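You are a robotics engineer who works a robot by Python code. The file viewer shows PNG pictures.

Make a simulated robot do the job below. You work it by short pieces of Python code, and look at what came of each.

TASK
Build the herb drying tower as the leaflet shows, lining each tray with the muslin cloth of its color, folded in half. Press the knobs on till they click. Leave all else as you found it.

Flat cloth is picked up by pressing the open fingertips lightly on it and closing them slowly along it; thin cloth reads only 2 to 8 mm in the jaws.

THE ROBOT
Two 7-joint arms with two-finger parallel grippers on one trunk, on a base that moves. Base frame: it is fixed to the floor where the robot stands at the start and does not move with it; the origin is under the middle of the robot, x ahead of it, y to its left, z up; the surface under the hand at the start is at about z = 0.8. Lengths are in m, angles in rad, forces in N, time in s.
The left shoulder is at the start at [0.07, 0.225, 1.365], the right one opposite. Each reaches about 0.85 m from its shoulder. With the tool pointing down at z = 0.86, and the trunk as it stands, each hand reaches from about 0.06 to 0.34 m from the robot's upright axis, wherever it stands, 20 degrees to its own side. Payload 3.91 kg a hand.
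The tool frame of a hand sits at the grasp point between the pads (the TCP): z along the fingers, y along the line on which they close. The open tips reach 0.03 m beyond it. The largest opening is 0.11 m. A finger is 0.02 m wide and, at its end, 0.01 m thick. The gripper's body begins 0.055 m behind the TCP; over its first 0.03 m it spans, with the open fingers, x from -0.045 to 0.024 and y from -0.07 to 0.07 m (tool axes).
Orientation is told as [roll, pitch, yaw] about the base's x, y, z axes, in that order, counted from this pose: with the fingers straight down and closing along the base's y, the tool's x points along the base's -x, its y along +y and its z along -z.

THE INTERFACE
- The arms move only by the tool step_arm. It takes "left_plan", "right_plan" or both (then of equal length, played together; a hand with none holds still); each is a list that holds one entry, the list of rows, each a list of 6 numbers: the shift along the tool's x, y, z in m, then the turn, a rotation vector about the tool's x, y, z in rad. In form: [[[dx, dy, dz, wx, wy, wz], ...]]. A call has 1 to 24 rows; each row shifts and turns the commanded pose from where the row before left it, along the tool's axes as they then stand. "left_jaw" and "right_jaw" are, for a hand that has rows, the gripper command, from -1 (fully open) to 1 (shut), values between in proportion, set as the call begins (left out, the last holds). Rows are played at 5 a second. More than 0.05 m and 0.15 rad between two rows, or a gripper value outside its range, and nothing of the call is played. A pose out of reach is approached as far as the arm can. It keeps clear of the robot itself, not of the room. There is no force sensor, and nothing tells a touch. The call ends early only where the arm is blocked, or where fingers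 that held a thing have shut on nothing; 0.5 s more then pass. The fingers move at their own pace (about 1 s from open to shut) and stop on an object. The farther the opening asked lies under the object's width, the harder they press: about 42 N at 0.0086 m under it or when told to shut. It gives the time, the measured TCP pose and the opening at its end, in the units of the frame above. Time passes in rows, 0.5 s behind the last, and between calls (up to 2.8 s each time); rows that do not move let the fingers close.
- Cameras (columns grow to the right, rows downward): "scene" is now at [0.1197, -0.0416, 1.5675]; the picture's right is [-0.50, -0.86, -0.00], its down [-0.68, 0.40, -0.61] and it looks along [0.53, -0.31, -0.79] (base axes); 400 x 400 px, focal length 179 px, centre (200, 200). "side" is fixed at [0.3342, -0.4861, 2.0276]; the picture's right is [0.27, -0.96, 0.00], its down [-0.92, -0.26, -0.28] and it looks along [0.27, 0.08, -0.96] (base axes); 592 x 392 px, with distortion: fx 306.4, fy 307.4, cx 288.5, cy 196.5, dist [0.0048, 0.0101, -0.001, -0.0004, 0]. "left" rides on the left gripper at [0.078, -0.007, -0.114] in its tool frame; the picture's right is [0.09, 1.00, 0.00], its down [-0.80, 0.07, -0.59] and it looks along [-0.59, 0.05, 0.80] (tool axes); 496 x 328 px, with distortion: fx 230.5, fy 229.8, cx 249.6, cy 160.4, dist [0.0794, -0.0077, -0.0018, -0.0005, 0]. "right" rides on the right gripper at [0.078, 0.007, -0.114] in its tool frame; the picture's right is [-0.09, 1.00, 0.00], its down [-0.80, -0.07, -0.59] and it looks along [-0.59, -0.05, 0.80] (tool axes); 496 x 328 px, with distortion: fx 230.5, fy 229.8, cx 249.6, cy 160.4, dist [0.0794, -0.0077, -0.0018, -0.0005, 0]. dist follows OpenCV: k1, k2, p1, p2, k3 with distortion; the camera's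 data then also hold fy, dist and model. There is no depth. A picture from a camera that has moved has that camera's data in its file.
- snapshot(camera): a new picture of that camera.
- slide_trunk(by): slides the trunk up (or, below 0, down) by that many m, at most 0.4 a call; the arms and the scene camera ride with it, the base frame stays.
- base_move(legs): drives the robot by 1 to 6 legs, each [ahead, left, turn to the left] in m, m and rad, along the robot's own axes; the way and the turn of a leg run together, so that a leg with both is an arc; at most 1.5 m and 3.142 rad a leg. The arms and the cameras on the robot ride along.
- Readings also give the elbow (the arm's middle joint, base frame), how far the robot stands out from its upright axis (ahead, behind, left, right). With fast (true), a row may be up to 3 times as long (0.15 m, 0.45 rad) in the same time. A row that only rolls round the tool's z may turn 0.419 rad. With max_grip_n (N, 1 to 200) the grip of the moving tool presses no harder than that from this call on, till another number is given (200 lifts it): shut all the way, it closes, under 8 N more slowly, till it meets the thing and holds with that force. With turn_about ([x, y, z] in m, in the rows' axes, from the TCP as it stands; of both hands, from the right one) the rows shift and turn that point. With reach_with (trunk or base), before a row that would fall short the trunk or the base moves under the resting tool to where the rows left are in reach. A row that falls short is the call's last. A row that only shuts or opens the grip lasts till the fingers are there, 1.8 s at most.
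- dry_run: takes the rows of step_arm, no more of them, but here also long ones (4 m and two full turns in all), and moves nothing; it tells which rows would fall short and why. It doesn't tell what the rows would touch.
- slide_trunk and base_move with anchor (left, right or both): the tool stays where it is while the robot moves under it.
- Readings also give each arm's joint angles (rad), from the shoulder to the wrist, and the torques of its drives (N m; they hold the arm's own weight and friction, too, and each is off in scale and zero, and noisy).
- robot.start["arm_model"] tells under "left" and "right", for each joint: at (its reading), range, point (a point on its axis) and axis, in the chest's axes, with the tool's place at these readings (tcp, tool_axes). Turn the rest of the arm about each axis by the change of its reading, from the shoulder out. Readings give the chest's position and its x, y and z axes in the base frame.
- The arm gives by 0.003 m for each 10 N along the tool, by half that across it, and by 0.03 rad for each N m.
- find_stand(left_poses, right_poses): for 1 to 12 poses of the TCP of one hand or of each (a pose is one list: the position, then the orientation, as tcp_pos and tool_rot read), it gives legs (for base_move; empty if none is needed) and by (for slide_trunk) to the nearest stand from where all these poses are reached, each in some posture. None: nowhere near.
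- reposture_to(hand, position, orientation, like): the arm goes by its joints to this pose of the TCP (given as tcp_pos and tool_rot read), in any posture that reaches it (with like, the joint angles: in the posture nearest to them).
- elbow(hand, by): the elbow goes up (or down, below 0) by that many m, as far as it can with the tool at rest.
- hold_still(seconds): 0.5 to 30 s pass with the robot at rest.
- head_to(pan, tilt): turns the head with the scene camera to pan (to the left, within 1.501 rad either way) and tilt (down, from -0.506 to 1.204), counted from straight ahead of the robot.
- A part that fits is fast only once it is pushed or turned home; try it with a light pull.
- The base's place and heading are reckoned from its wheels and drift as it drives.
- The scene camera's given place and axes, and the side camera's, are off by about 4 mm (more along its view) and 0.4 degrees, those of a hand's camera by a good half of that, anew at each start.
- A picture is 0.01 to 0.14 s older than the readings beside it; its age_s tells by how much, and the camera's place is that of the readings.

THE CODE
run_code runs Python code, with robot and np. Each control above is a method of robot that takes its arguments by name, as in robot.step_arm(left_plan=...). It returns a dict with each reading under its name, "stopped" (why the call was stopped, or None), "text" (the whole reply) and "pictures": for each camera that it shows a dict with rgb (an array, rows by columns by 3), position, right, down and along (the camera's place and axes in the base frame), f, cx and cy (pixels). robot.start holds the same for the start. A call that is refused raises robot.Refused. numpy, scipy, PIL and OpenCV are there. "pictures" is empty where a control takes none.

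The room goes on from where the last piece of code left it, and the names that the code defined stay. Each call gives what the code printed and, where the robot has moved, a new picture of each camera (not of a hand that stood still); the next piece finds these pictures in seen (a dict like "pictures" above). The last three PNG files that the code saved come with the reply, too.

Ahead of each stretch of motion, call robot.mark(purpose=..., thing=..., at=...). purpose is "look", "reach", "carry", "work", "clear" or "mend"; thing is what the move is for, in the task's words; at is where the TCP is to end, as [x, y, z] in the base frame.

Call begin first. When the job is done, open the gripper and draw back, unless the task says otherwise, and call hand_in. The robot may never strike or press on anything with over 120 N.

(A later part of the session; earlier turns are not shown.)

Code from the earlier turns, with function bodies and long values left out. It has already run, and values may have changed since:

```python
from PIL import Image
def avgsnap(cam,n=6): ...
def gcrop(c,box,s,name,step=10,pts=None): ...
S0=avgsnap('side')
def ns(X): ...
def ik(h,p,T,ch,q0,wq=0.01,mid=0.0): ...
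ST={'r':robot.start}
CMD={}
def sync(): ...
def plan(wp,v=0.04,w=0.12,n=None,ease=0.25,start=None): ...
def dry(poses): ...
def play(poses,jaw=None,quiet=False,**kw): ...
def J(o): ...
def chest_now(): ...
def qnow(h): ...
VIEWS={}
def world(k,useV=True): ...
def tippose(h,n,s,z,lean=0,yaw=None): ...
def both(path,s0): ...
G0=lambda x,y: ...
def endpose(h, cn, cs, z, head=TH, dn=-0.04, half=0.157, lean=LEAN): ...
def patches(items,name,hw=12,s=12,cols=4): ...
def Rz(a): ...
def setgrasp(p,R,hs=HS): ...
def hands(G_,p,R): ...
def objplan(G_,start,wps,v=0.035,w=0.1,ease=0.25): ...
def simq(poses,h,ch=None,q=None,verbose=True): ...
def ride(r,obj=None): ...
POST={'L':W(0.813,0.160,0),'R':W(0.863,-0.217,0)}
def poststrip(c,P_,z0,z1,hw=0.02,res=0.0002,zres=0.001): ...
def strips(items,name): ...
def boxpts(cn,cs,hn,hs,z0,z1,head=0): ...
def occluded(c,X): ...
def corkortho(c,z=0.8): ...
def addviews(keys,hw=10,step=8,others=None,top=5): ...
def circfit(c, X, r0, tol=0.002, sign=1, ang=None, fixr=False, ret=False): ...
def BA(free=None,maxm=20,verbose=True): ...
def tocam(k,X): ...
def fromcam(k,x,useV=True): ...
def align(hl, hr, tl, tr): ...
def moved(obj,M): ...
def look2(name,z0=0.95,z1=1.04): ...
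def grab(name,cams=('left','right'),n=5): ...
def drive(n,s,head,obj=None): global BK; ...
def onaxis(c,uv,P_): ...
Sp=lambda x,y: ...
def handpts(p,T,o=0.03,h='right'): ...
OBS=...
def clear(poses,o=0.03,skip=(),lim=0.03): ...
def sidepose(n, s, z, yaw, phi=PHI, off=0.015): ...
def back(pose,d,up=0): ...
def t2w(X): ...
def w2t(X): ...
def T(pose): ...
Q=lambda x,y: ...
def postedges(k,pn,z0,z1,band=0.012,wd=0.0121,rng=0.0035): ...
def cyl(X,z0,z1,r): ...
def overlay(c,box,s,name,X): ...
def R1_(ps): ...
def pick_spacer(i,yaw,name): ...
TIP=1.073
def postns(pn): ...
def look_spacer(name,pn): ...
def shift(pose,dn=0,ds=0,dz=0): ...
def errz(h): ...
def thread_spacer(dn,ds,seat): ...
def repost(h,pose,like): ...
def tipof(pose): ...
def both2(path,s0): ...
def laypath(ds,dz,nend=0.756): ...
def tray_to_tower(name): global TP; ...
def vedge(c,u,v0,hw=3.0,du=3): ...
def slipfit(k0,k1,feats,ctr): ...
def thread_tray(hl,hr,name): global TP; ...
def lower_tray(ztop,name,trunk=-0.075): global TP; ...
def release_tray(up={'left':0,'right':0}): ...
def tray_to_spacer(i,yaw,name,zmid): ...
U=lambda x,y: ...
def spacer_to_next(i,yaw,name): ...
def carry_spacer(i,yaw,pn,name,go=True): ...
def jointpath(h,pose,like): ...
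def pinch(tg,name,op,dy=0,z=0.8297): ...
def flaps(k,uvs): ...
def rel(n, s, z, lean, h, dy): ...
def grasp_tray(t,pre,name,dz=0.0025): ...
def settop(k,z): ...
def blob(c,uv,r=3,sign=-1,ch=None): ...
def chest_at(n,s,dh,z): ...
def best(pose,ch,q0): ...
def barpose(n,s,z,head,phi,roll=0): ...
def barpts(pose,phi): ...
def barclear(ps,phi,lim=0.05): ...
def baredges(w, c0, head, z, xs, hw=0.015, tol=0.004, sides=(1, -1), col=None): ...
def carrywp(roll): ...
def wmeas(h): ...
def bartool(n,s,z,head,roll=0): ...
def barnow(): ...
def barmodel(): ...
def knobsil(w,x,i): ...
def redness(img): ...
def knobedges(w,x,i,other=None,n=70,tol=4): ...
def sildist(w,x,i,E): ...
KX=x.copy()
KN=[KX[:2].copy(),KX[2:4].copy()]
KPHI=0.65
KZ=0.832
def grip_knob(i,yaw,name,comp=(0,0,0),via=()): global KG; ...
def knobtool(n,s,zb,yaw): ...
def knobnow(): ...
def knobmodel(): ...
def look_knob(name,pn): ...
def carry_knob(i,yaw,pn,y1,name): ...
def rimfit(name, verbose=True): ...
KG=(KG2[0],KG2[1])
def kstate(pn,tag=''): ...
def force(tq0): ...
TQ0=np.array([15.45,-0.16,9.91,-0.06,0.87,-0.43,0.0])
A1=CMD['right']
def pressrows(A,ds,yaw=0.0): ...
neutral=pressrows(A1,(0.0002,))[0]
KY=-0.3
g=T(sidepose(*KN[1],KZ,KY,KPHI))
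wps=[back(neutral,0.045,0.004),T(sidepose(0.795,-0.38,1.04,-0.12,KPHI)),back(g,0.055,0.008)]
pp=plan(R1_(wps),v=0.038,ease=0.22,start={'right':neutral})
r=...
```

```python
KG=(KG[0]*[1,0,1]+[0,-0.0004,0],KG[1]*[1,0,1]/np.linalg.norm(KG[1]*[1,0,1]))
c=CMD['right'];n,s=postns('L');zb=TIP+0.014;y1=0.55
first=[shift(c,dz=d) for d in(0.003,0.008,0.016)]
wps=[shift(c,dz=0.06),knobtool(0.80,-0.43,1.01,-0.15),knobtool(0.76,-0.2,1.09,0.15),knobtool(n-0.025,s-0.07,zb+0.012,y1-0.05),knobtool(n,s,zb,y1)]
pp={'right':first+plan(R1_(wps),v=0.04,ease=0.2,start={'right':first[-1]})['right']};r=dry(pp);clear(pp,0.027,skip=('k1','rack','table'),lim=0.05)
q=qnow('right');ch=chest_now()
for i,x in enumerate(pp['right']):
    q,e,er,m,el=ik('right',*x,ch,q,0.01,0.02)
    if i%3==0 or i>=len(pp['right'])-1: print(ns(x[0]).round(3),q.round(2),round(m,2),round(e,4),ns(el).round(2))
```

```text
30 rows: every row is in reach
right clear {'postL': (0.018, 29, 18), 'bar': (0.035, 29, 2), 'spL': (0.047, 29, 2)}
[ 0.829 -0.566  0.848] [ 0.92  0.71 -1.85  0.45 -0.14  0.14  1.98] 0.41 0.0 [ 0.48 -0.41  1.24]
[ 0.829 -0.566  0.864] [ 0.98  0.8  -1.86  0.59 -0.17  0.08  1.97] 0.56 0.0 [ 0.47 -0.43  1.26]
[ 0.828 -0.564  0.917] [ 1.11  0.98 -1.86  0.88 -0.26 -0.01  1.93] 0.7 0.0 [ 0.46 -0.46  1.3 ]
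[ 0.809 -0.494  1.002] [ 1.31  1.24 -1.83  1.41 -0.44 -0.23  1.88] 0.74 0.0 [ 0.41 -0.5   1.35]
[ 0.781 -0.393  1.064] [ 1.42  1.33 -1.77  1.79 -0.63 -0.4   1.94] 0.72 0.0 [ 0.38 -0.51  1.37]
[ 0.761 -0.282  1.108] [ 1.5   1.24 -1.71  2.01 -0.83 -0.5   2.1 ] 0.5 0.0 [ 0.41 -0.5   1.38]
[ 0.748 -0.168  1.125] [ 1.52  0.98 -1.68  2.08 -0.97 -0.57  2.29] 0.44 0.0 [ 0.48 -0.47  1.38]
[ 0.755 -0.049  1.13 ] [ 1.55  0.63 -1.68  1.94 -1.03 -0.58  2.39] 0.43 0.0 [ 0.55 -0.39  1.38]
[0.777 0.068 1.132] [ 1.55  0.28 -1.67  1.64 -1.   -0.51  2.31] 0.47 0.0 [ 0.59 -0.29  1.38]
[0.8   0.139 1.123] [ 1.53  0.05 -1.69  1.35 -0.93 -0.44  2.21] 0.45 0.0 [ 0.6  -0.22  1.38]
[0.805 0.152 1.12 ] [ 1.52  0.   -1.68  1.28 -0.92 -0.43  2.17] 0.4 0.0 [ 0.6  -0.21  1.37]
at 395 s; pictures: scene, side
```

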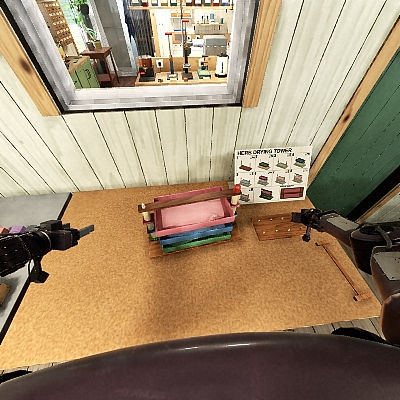

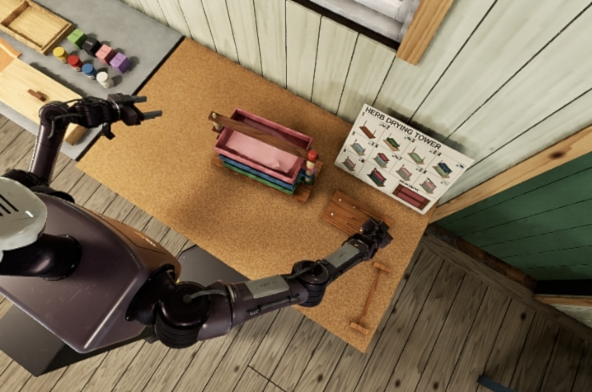

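```python
robot.mark(purpose='carry',thing='red knob',at=knobtool(n,s,1.055,y1)[0].tolist())
r=play(R1_(pp['right'][:6]),quiet=True);print(r['right_opening'],r['stopped'])
if not r['stopped'] and abs(r['right_opening']-0.0267)<0.002:
    r=play(R1_(pp['right'][6:]))
    if r['stopped']: sync()
    look_knob('80','L');OBS.pop('k1');KG2=rimfit('80');print(KG,KG2)
    grab('80',('left',));overlay(world('L80'),(60,85,160,185),7,'c.png',np.vstack([knobmodel(),cyl(POST['L'],TIP,TIP,0.003)]))
```

```text
0.0267 None
t 402.6 stopped None base [0.215, -0.0644, -0.286] chest z 1.3881
left [0.6982 0.348  1.1098] open 0.0716 err(nsz mm) [ 0.1  0.7 -0.2] rot [-0.001 -0.002 -0.002] q [-0.3   0.56  0.54  2.16 -1.14 -0.59  1.06] elb [0.24 0.39 1.15]
right [0.8056 0.1503 1.12  ] open 0.0267 err(nsz mm) [ 0.1 -2.1  0.1] rot [-0.    -0.005  0.001] q [ 1.55  0.01 -1.72  1.31 -0.91 -0.42  2.21] elb [ 0.59 -0.21  1.38]
knob off mm [ 0.3 -2.1] bottom 1.0871 tilt [-0.005  0.     1.   ]
dx,dy,dz mm [ 1.19  0.06 -0.52] tilt 0.032 sd [0.0003 0.0001 0.0002 0.0059] mad 0.19 toward cam sign -1.0
(array([ 0.0137, -0.0004,  0.0309]), array([-0.6076,  0.    , -0.7943])) (array([ 0.0135, -0.0003,  0.0317]), array([-0.6326,  0.    , -0.7745]))
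at 403 s; pictures: scene, right, side, a.png, b.png, c.png
```

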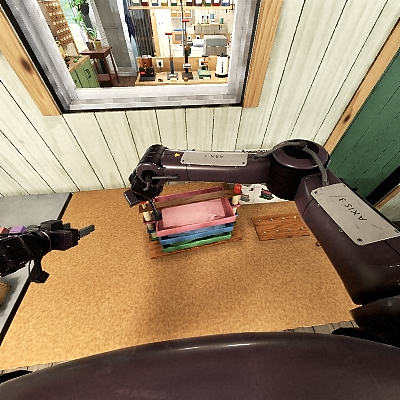

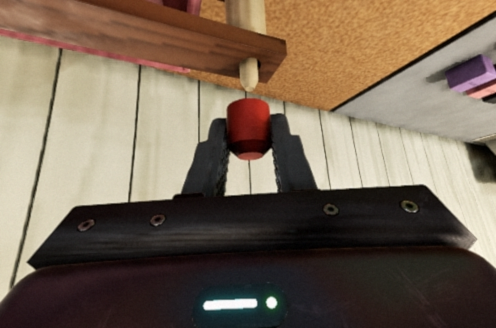

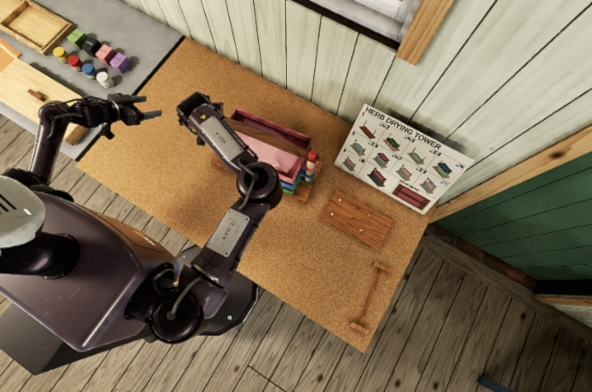

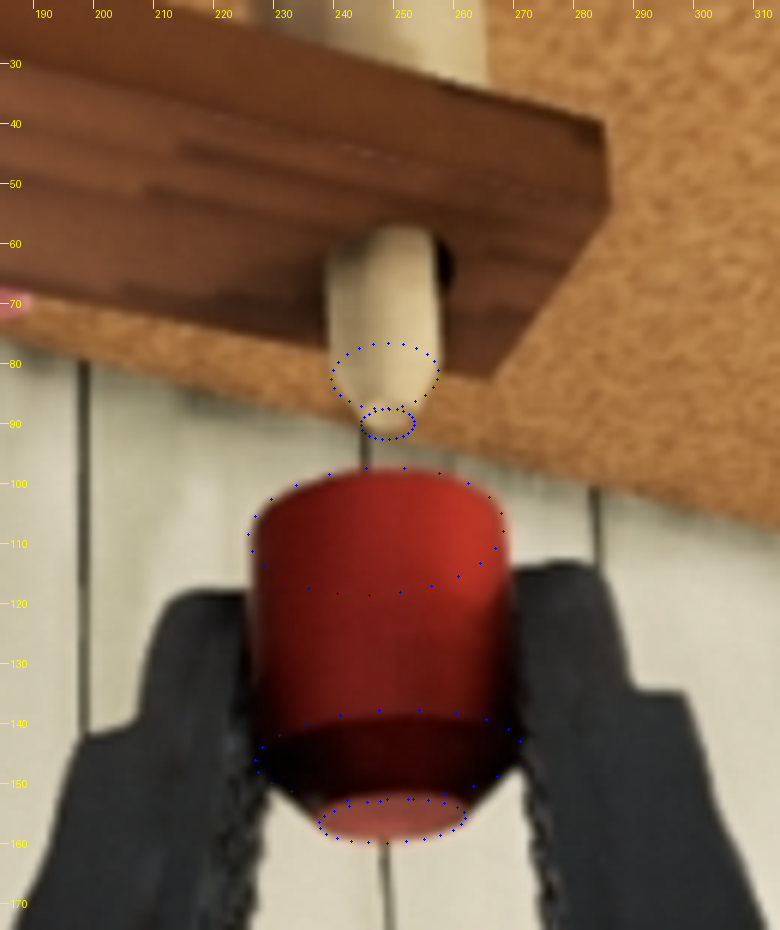

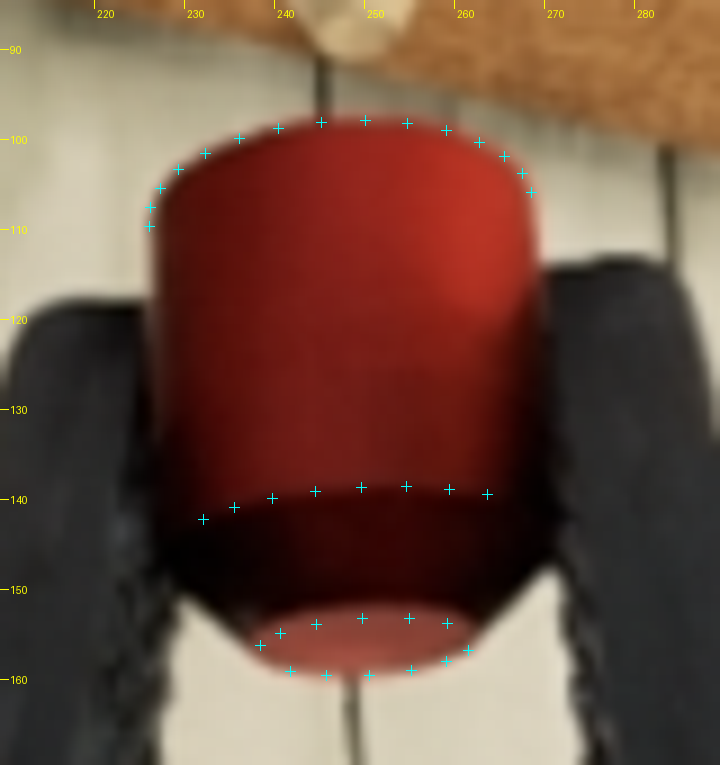

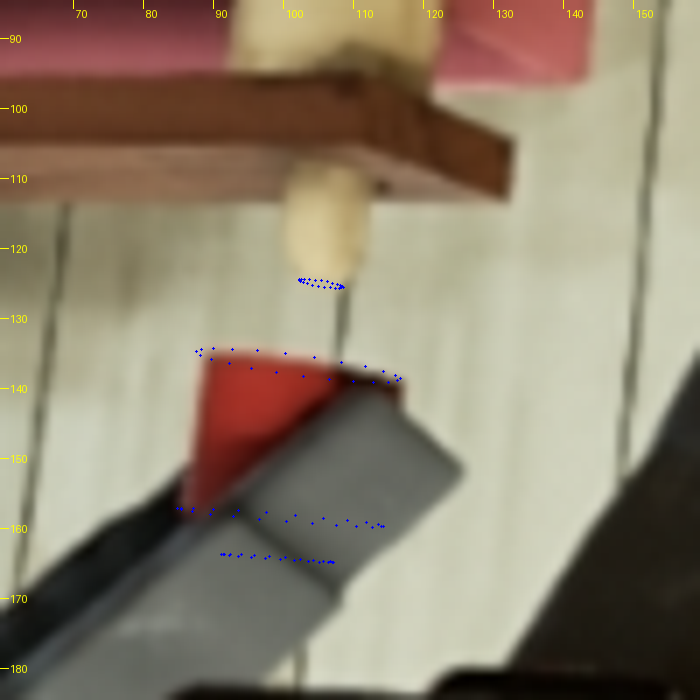

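```python
kstate('L');TQ0=np.array(ST['r']['right_joint torques'])
A0=shift(CMD['right'],-0.0006,0.0017,0);zb0=knobnow()[0][2];tot=zb0-1.0552
rows=[shift(A0,dz=-d) for d in(0.003,0.008,0.013,0.018,0.022,0.026,0.029,tot)]
r=play(R1_(rows),quiet=True);kstate('L');print('F',force(TQ0))
grab('81',('left','right'))
if not r['stopped'] and errz('right')<0.004:
    robot.mark(purpose='work',thing='red knob',at=knobtool(n,s,1.055,y1)[0].tolist())
    A1=CMD['right']
    r=play(R1_(pressrows(A1,(0.002,0.0045,0.007,0.009,0.0105),y1)),quiet=True);kstate('L');print('F',force(TQ0))
look_knob('82','L');rimfit('82');grab('82',('left',))
ims=[]
for k in('L81','L82'):
    gcrop(world(k),(70,85,145,150),9,'c.png');ims.append(np.array(Image.open('c.png')))
Image.fromarray(np.hstack(ims)).save('c.png')
```

```text
t 402.6 off [ 0.3 -2.1] bottom 1.0871 err [ 0.1 -2.1  0.1] open 0.0267 tq [16.93, 0.33, 9.3, -0.04, 1.1, -0.33, -0.1] None
 t 404.5 off [-0.5 -0.2] bottom 1.0567 err [-0.1 -2.   1.5] open 0.0267 tq [15.31, -1.04, 7.64, -0.19, 0.93, -0.15, -0.08] None
F [ 2.5  5.3 -5.1]
 t 405.8 off [-0.7 -0.4] bottom 1.0554 err [-2.6 -3.7 10.7] open 0.0267 tq [8.65, -0.7, 2.94, -0.93, 0.41, 0.37, 0.01] None
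F [  6.6   8.3 -21.5]
knob off mm [-0.7 -0.4] bottom 1.0554 tilt [-0.01  -0.001  1.   ]
dx,dy,dz mm [ 0.39  0.28 -0.12] tilt 0.048 sd [0.0003 0.0001 0.0002 0.0058] mad 0.12 toward cam sign -1.0
at 406 s; pictures: scene, right, side, a.png, b.png, c.png
```

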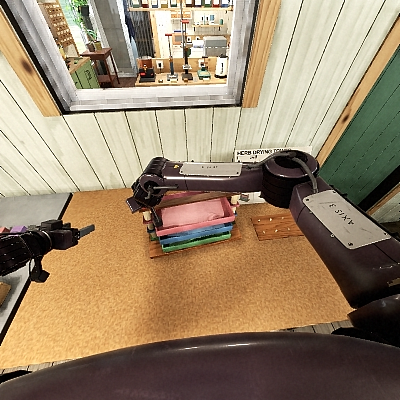

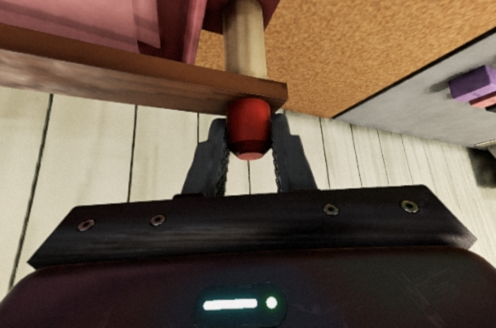

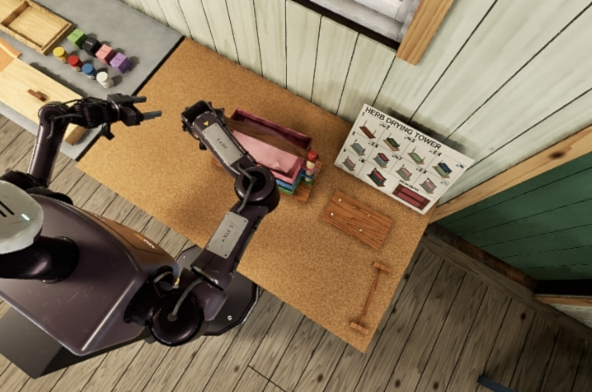

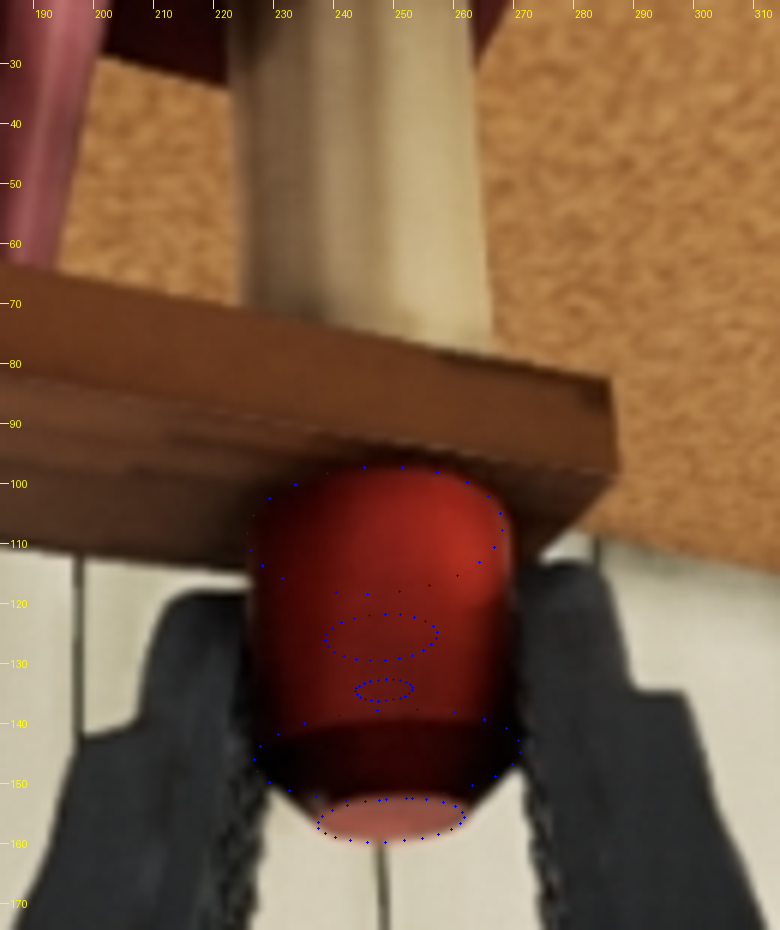

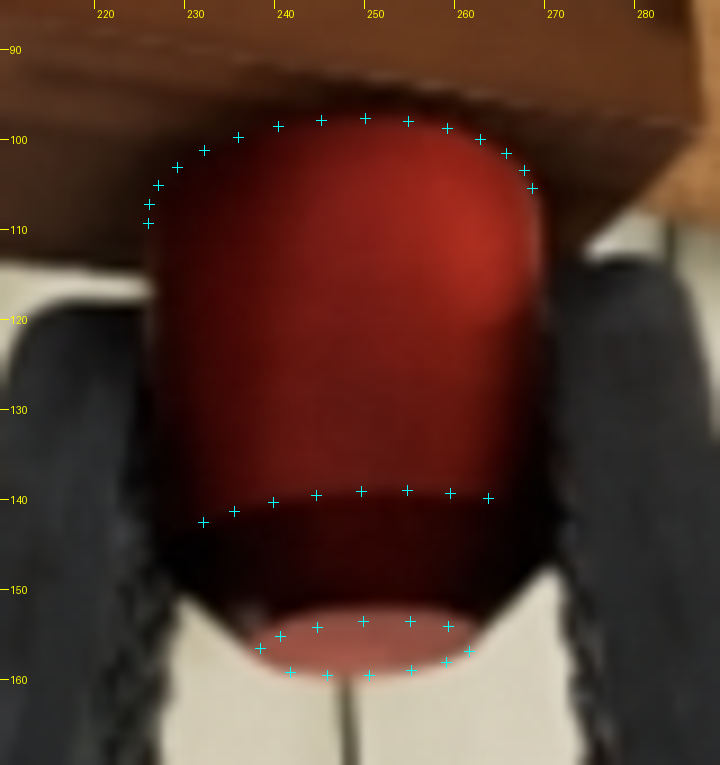

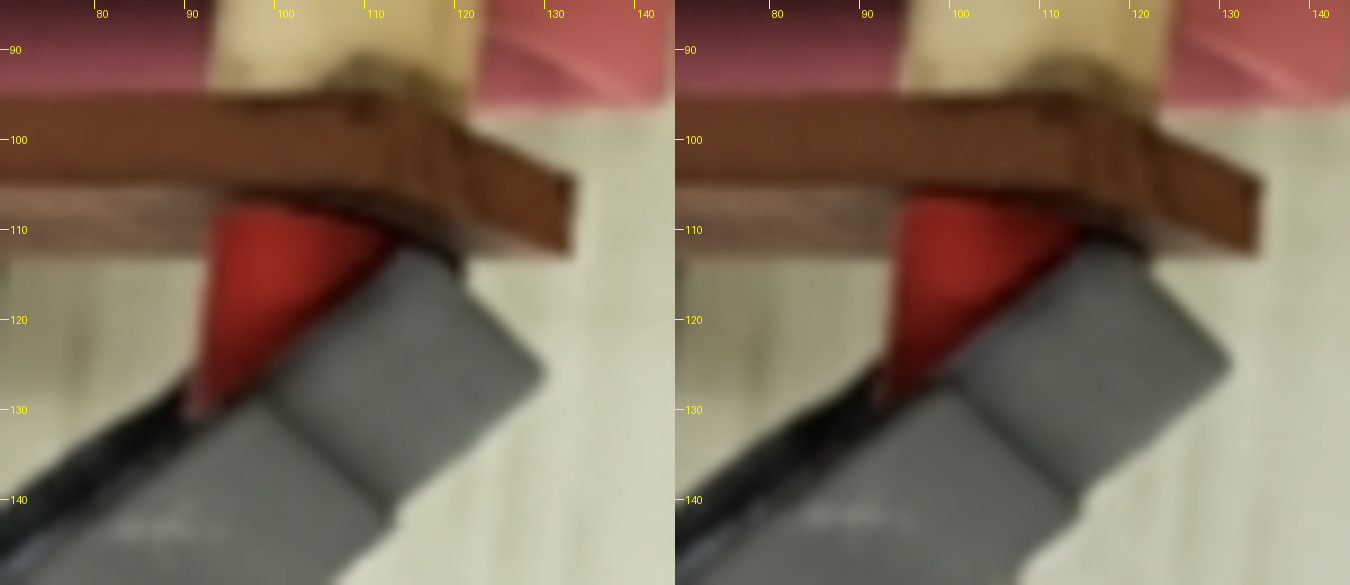

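```python
r=play(R1_(pressrows(A1,(0.006,0.001,-0.002,-0.0042),y1)),quiet=True);kstate('L');print('F',force(TQ0))
look_knob('83','L');rimfit('83');grab('83',('left',))
ims=[]
for k in('L82','L83'):
    gcrop(world(k),(70,85,145,150),9,'b.png');ims.append(np.array(Image.open('b.png')))
Image.fromarray(np.hstack(ims)).save('b.png')
```

```text
t 407.1 off [-0.8 -0.5] bottom 1.0554 err [ 0.6 -1.6 -3.9] open 0.0267 tq [22.19, -1.42, 13.31, -0.29, 2.6, -0.95, 0.03] None
F [2.1 5.3 9.6]
knob off mm [-0.8 -0.5] bottom 1.0554 tilt [-0.004  0.001  1.   ]
dx,dy,dz mm [ 0.63  0.28 -0.25] tilt 0.043 sd [0.0003 0.0001 0.0002 0.0061] mad 0.19 toward cam sign -1.0
at 407 s; pictures: scene, side, a.png, b.png
```

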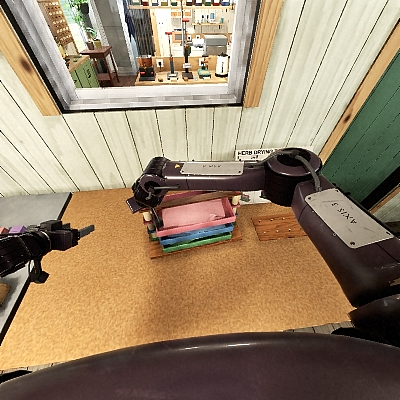

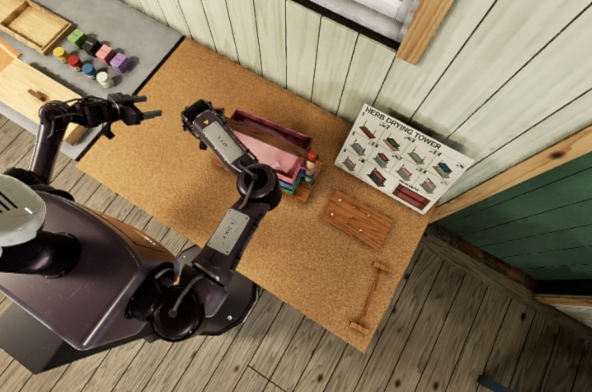

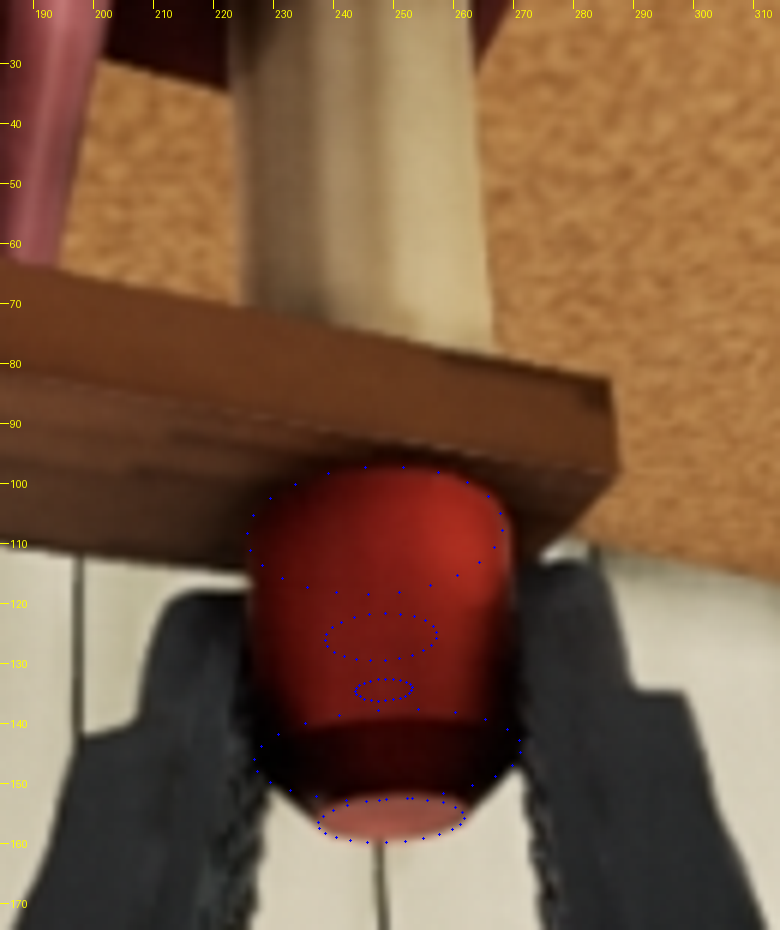

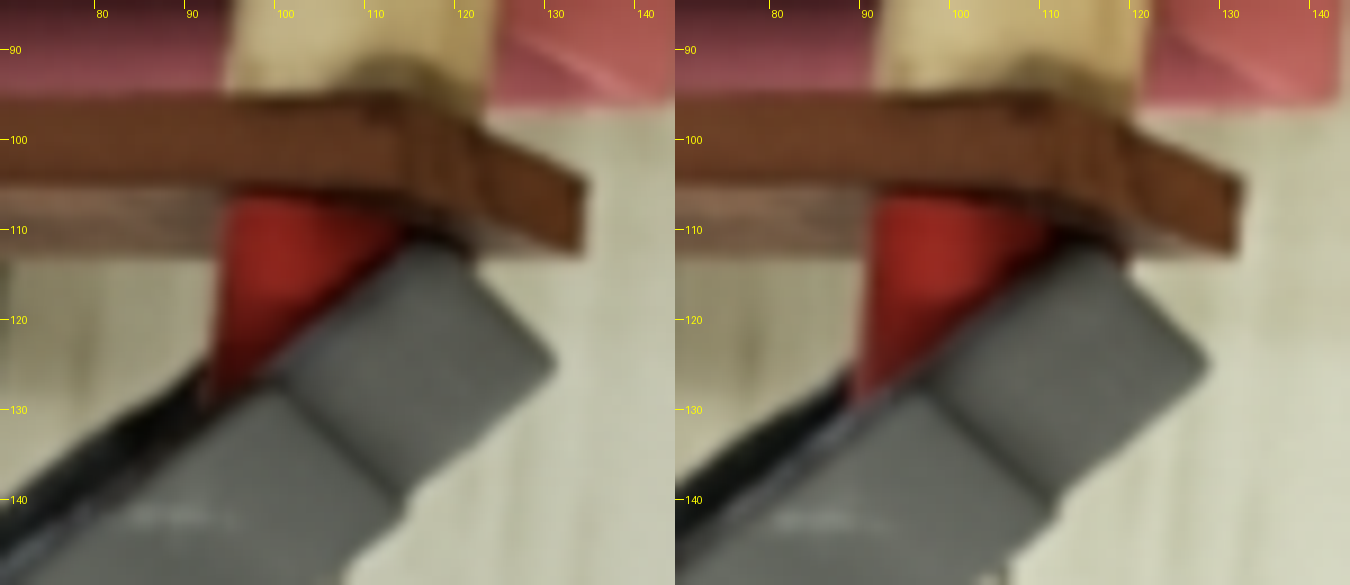

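```python
OBS['kL']=(*postns('L'),0.014,0.014,1.055,1.088,0)
neutral=pressrows(A1,(0.0,),y1)[0]
wps=[back(neutral,0.045,0.004),T(sidepose(0.63,-0.07,1.10,0.2,0.8))]
pp=plan(R1_(wps),v=0.035,ease=0.25,start={'right':neutral});r=dry(pp);clear(pp,0.05,lim=0.04)
q=qnow('right');ch=chest_now()
for x in pp['right']: q,e,er,m,el=ik('right',*x,ch,q,0.01,0.02)
print(q.round(2),m,ns(el))
if 'every row' in r['text'] and m>0.15:
    robot.mark(purpose='clear',thing='red knob',at=wps[-1][0].tolist())
    play(R1_([neutral]*2),jaw=J(0.06),quiet=True)
    r=play(pp,jaw=-1)
    grab('84',('right','left','scene'),8);sd2=avgsnap('side',8)
    im=Image.fromarray(VIEWS['R84']['rgb']).rotate(180).crop((40,120,456,328));im.resize((im.width*3,im.height*3),Image.BICUBIC).save('a.png')
    gcrop(VIEWS['C84'],(125,140,320,270),6,'b.png')
    gcrop(world('L84'),(0,20,170,165),6,'c.png')
```

```text
13 rows: every row is in reach
right clear {'postL': (0.017, 0, 2), 'bar': (0.008, 0, 2), 'spL': (0.021, 0, 18), 'kL': (0.005, 0, 4)}
[ 1.28  0.67 -1.62  2.39 -1.47 -1.13  3.  ] 4.440892098500626e-16 [ 0.5329 -0.3941  1.3169]
at 407 s; pictures: scene, side
```

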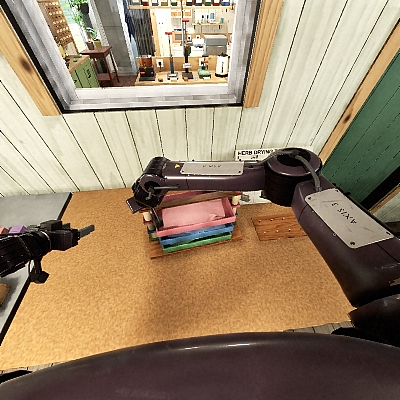

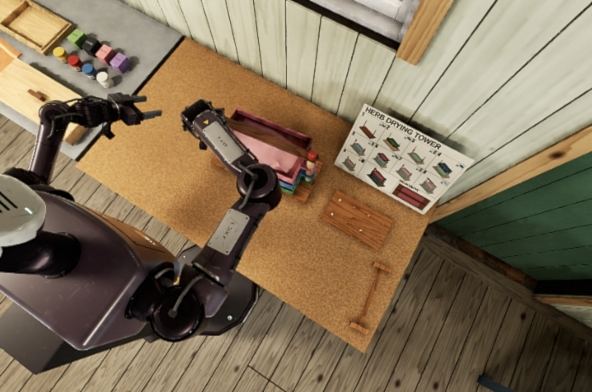

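```python
wps=[back(neutral,0.045,0.004),T(sidepose(0.66,-0.16,1.10,0.6,0.75))]
pp=plan(R1_(wps),v=0.035,ease=0.25,start={'right':neutral});r=dry(pp);clear(pp,0.06,lim=0.04)
q=qnow('right');ch=chest_now();ms=[]
for x in pp['right']: q,e,er,m,el=ik('right',*x,ch,q,0.01,0.02);ms.append(m)
print(q.round(2),min(ms),ns(el))
if 'every row' in r['text'] and min(ms)>0.15:
    robot.mark(purpose='clear',thing='red knob',at=wps[-1][0].tolist())
    play(R1_([neutral]*2),jaw=J(0.06),quiet=True)
    r=play(pp,jaw=-1)
    grab('84',('right','left','scene'),8);sd2=avgsnap('side',8)
    im=Image.fromarray(VIEWS['R84']['rgb']).rotate(180).crop((0,120,496,328));im.resize((im.width*3,im.height*3),Image.BICUBIC).save('a.png')
    gcrop(VIEWS['C84'],(125,140,320,270),6,'b.png')
    gcrop(world('L84'),(0,20,170,165),6,'c.png')
```

```text
15 rows: every row is in reach
right clear {'postL': (0.021, 0, 2), 'bar': (0.008, 0, 2), 'spL': (0.023, 0, 18), 'kL': (0.009, 1, 0)}
[ 1.46  1.41 -1.85  2.39 -0.51 -0.43  1.6 ] 0.12713192653967242 [ 0.361  -0.5154  1.3778]
at 407 s; pictures: scene, side
```

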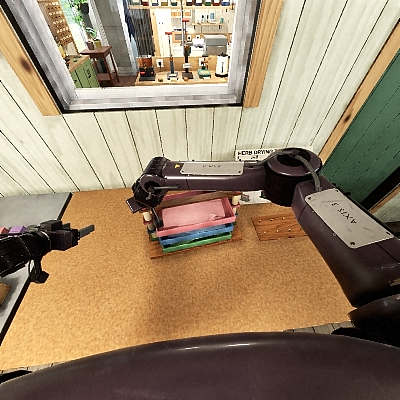

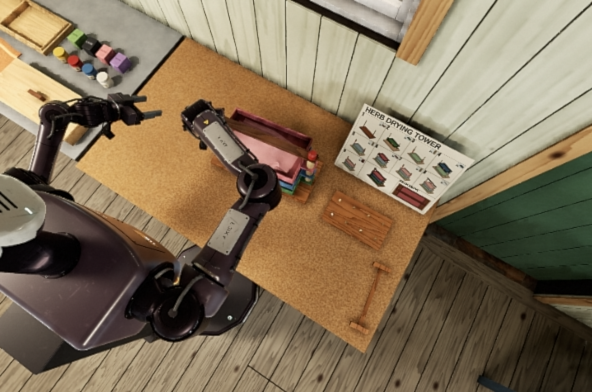

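```python
wps=[back(neutral,0.045,0.004),T(sidepose(0.675,-0.2,1.10,0.55,0.68))]
pp=plan(R1_(wps),v=0.035,ease=0.25,start={'right':neutral});r=dry(pp);clear(pp,0.06,lim=0.04)
q=qnow('right');ch=chest_now();ms=[]
for x in pp['right']: q,e,er,m,el=ik('right',*x,ch,q,0.01,0.02);ms.append(m)
print(q.round(2),min(ms),ns(el))
if 'every row' in r['text'] and min(ms)>0.1:
    robot.mark(purpose='clear',thing='red knob',at=wps[-1][0].tolist())
    play(R1_([neutral]*2),jaw=J(0.06),quiet=True)
    r=play(pp,jaw=J(0.085))
    grab('84',('right','left','scene'),8);sd2=avgsnap('side',8)
    im=Image.fromarray(VIEWS['R84']['rgb']).rotate(180).crop((0,120,496,328));im.resize((im.width*3,im.height*3),Image.BICUBIC).save('a.png')
    gcrop(VIEWS['C84'],(125,140,320,270),6,'b.png')
    gcrop(world('L84'),(0,20,170,165),6,'c.png')
```

```text
16 rows: every row is in reach
right clear {'postL': (0.021, 0, 2), 'bar': (0.007, 0, 2), 'spL': (0.023, 0, 18), 'kL': (0.009, 1, 0)}
[ 1.48  1.45 -1.78  2.32 -0.65 -0.35  1.66] 0.19007413081299696 [ 0.3512 -0.5175  1.3813]
t 412.3 stopped None base [0.215, -0.0644, -0.286] chest z 1.3874
left [0.6982 0.3467 1.1103] open 0.0716 err(nsz mm) [ 0.  -0.6  0.3] rot [ 0.    -0.002 -0.002] q [-0.29  0.56  0.54  2.15 -1.14 -0.59  1.06] elb [0.24 0.39 1.14]
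right [ 0.6652 -0.2097  1.1111] open 0.0846 err(nsz mm) [-0.2 -2.1 -0.6] rot [ 0.002 -0.002  0.002] q [ 1.54  1.44 -1.84  2.33 -0.65 -0.35  1.68] elb [ 0.35 -0.52  1.38]
at 412 s; pictures: scene, right, side, a.png, b.png, c.png
```

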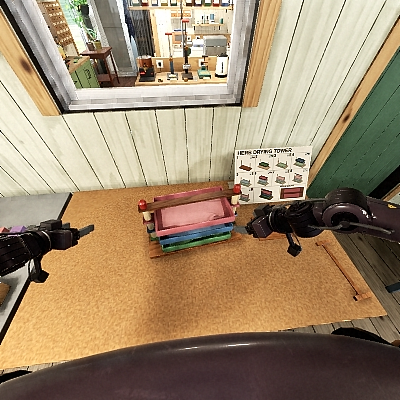

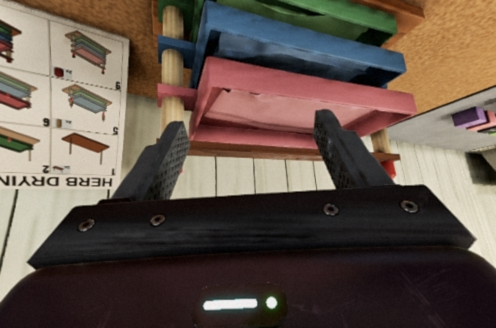

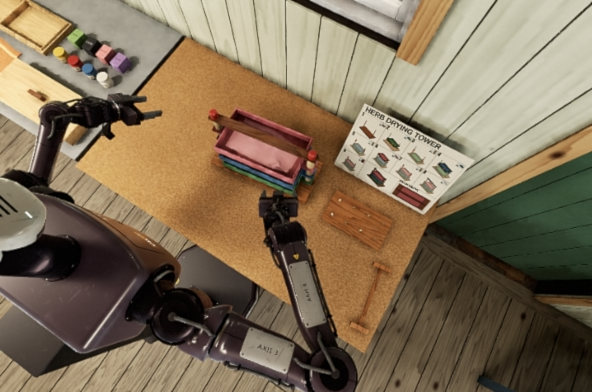

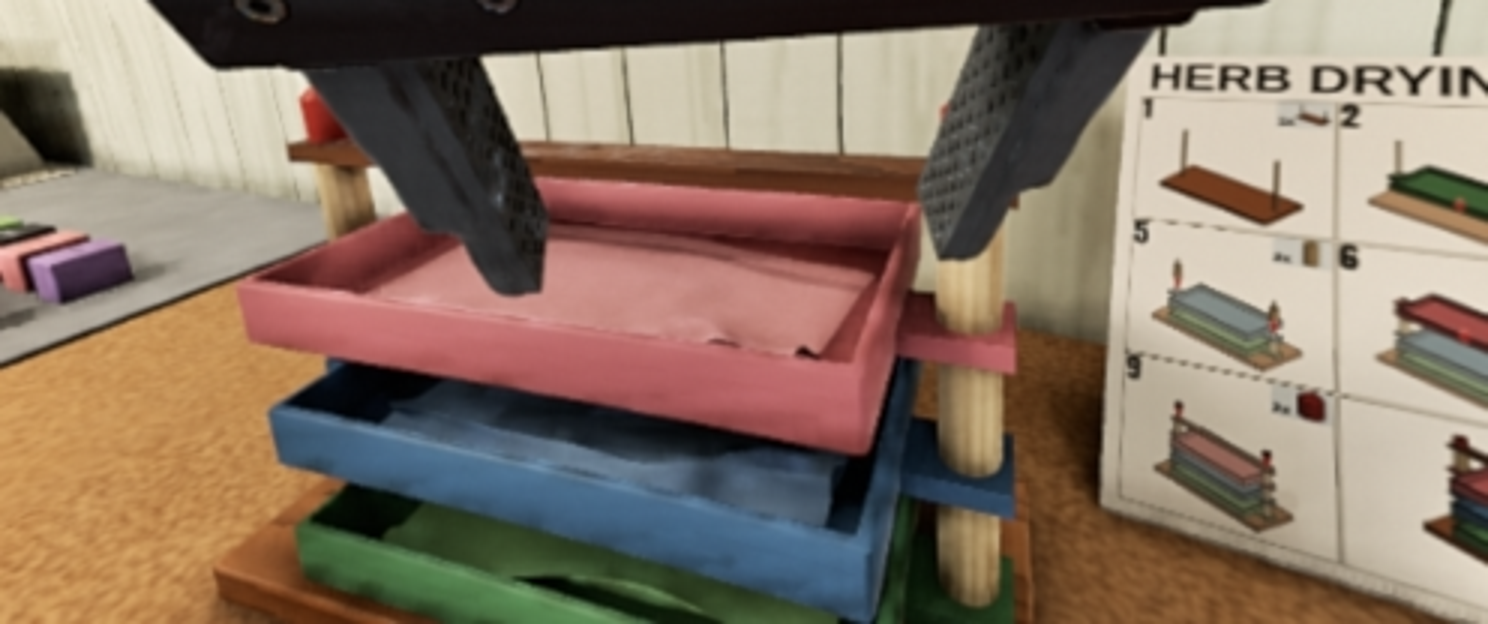

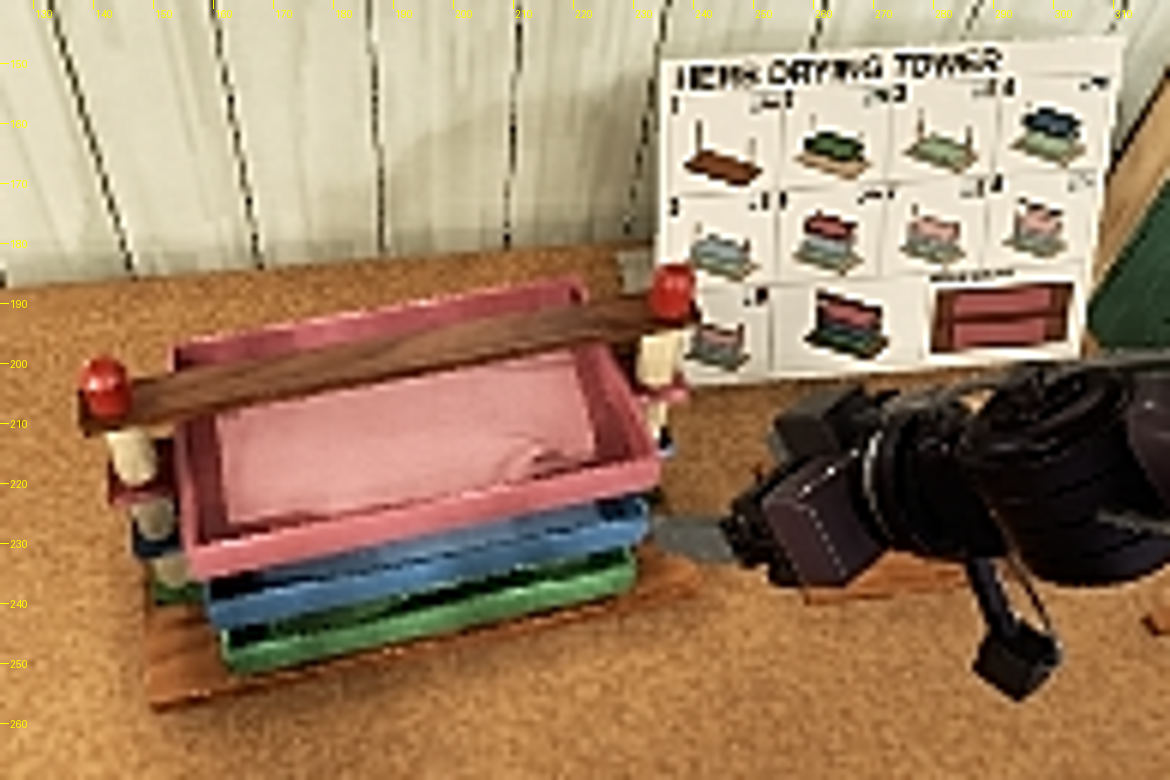

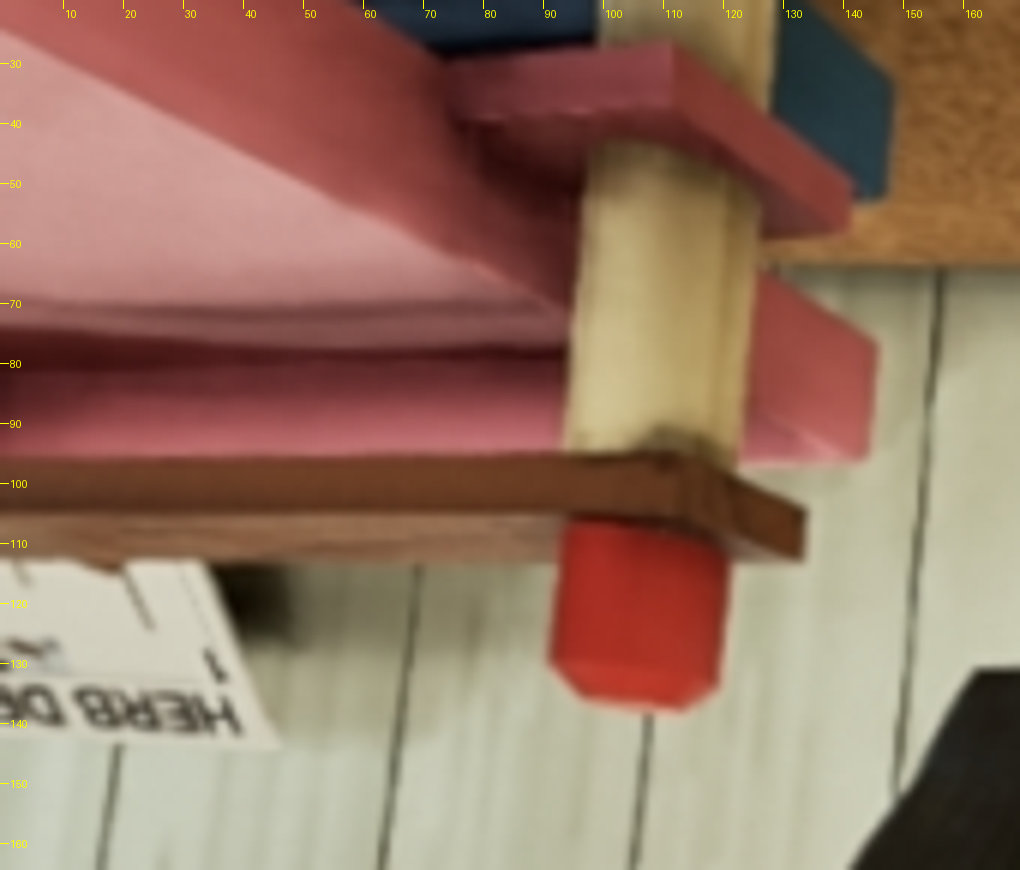

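```python
a_=Image.fromarray(S0['rgb']).resize((888,588),Image.BICUBIC);b_=Image.fromarray(sd2['rgb']).resize((888,588),Image.BICUBIC)
Image.fromarray(np.vstack([np.array(a_),np.array(b_)])).save('a.png')
w=world('L84');kL=knobsil(w,np.r_[postns('L'),0,0,0.0138,1.055,1.0807,1.0875,0.0075],0)
overlay(w,(70,85,145,150),10,'b.png',kL[::5])
```

```text
at 412 s; pictures: a.png, b.png
```

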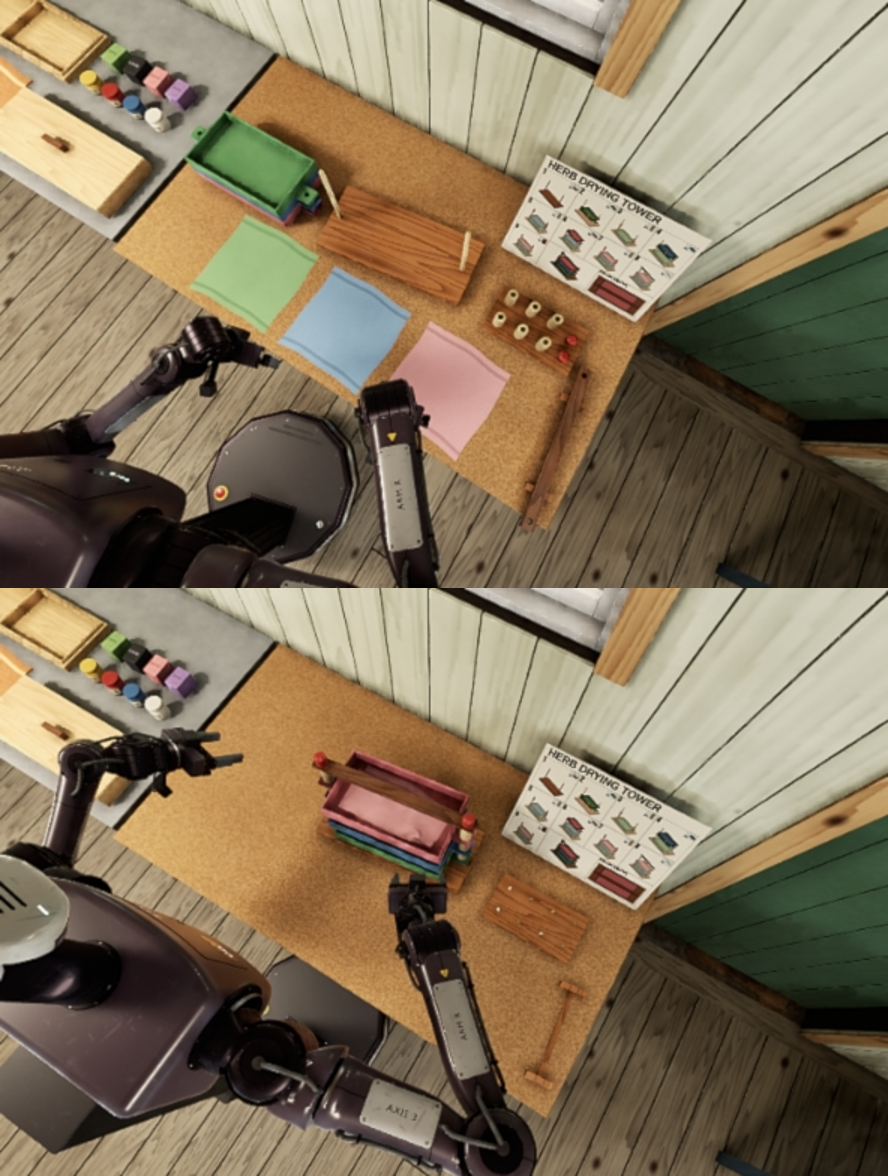

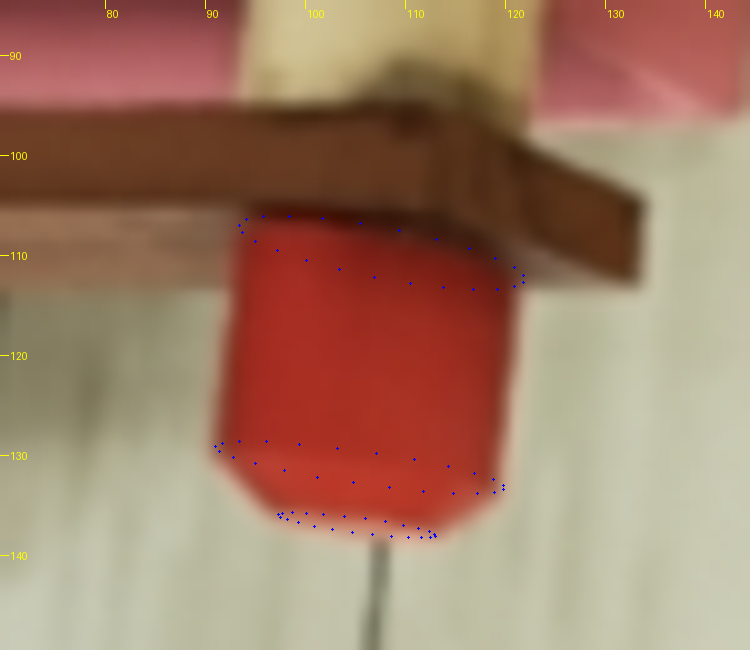

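Request:
hand_in()

```text
Handed in.
```

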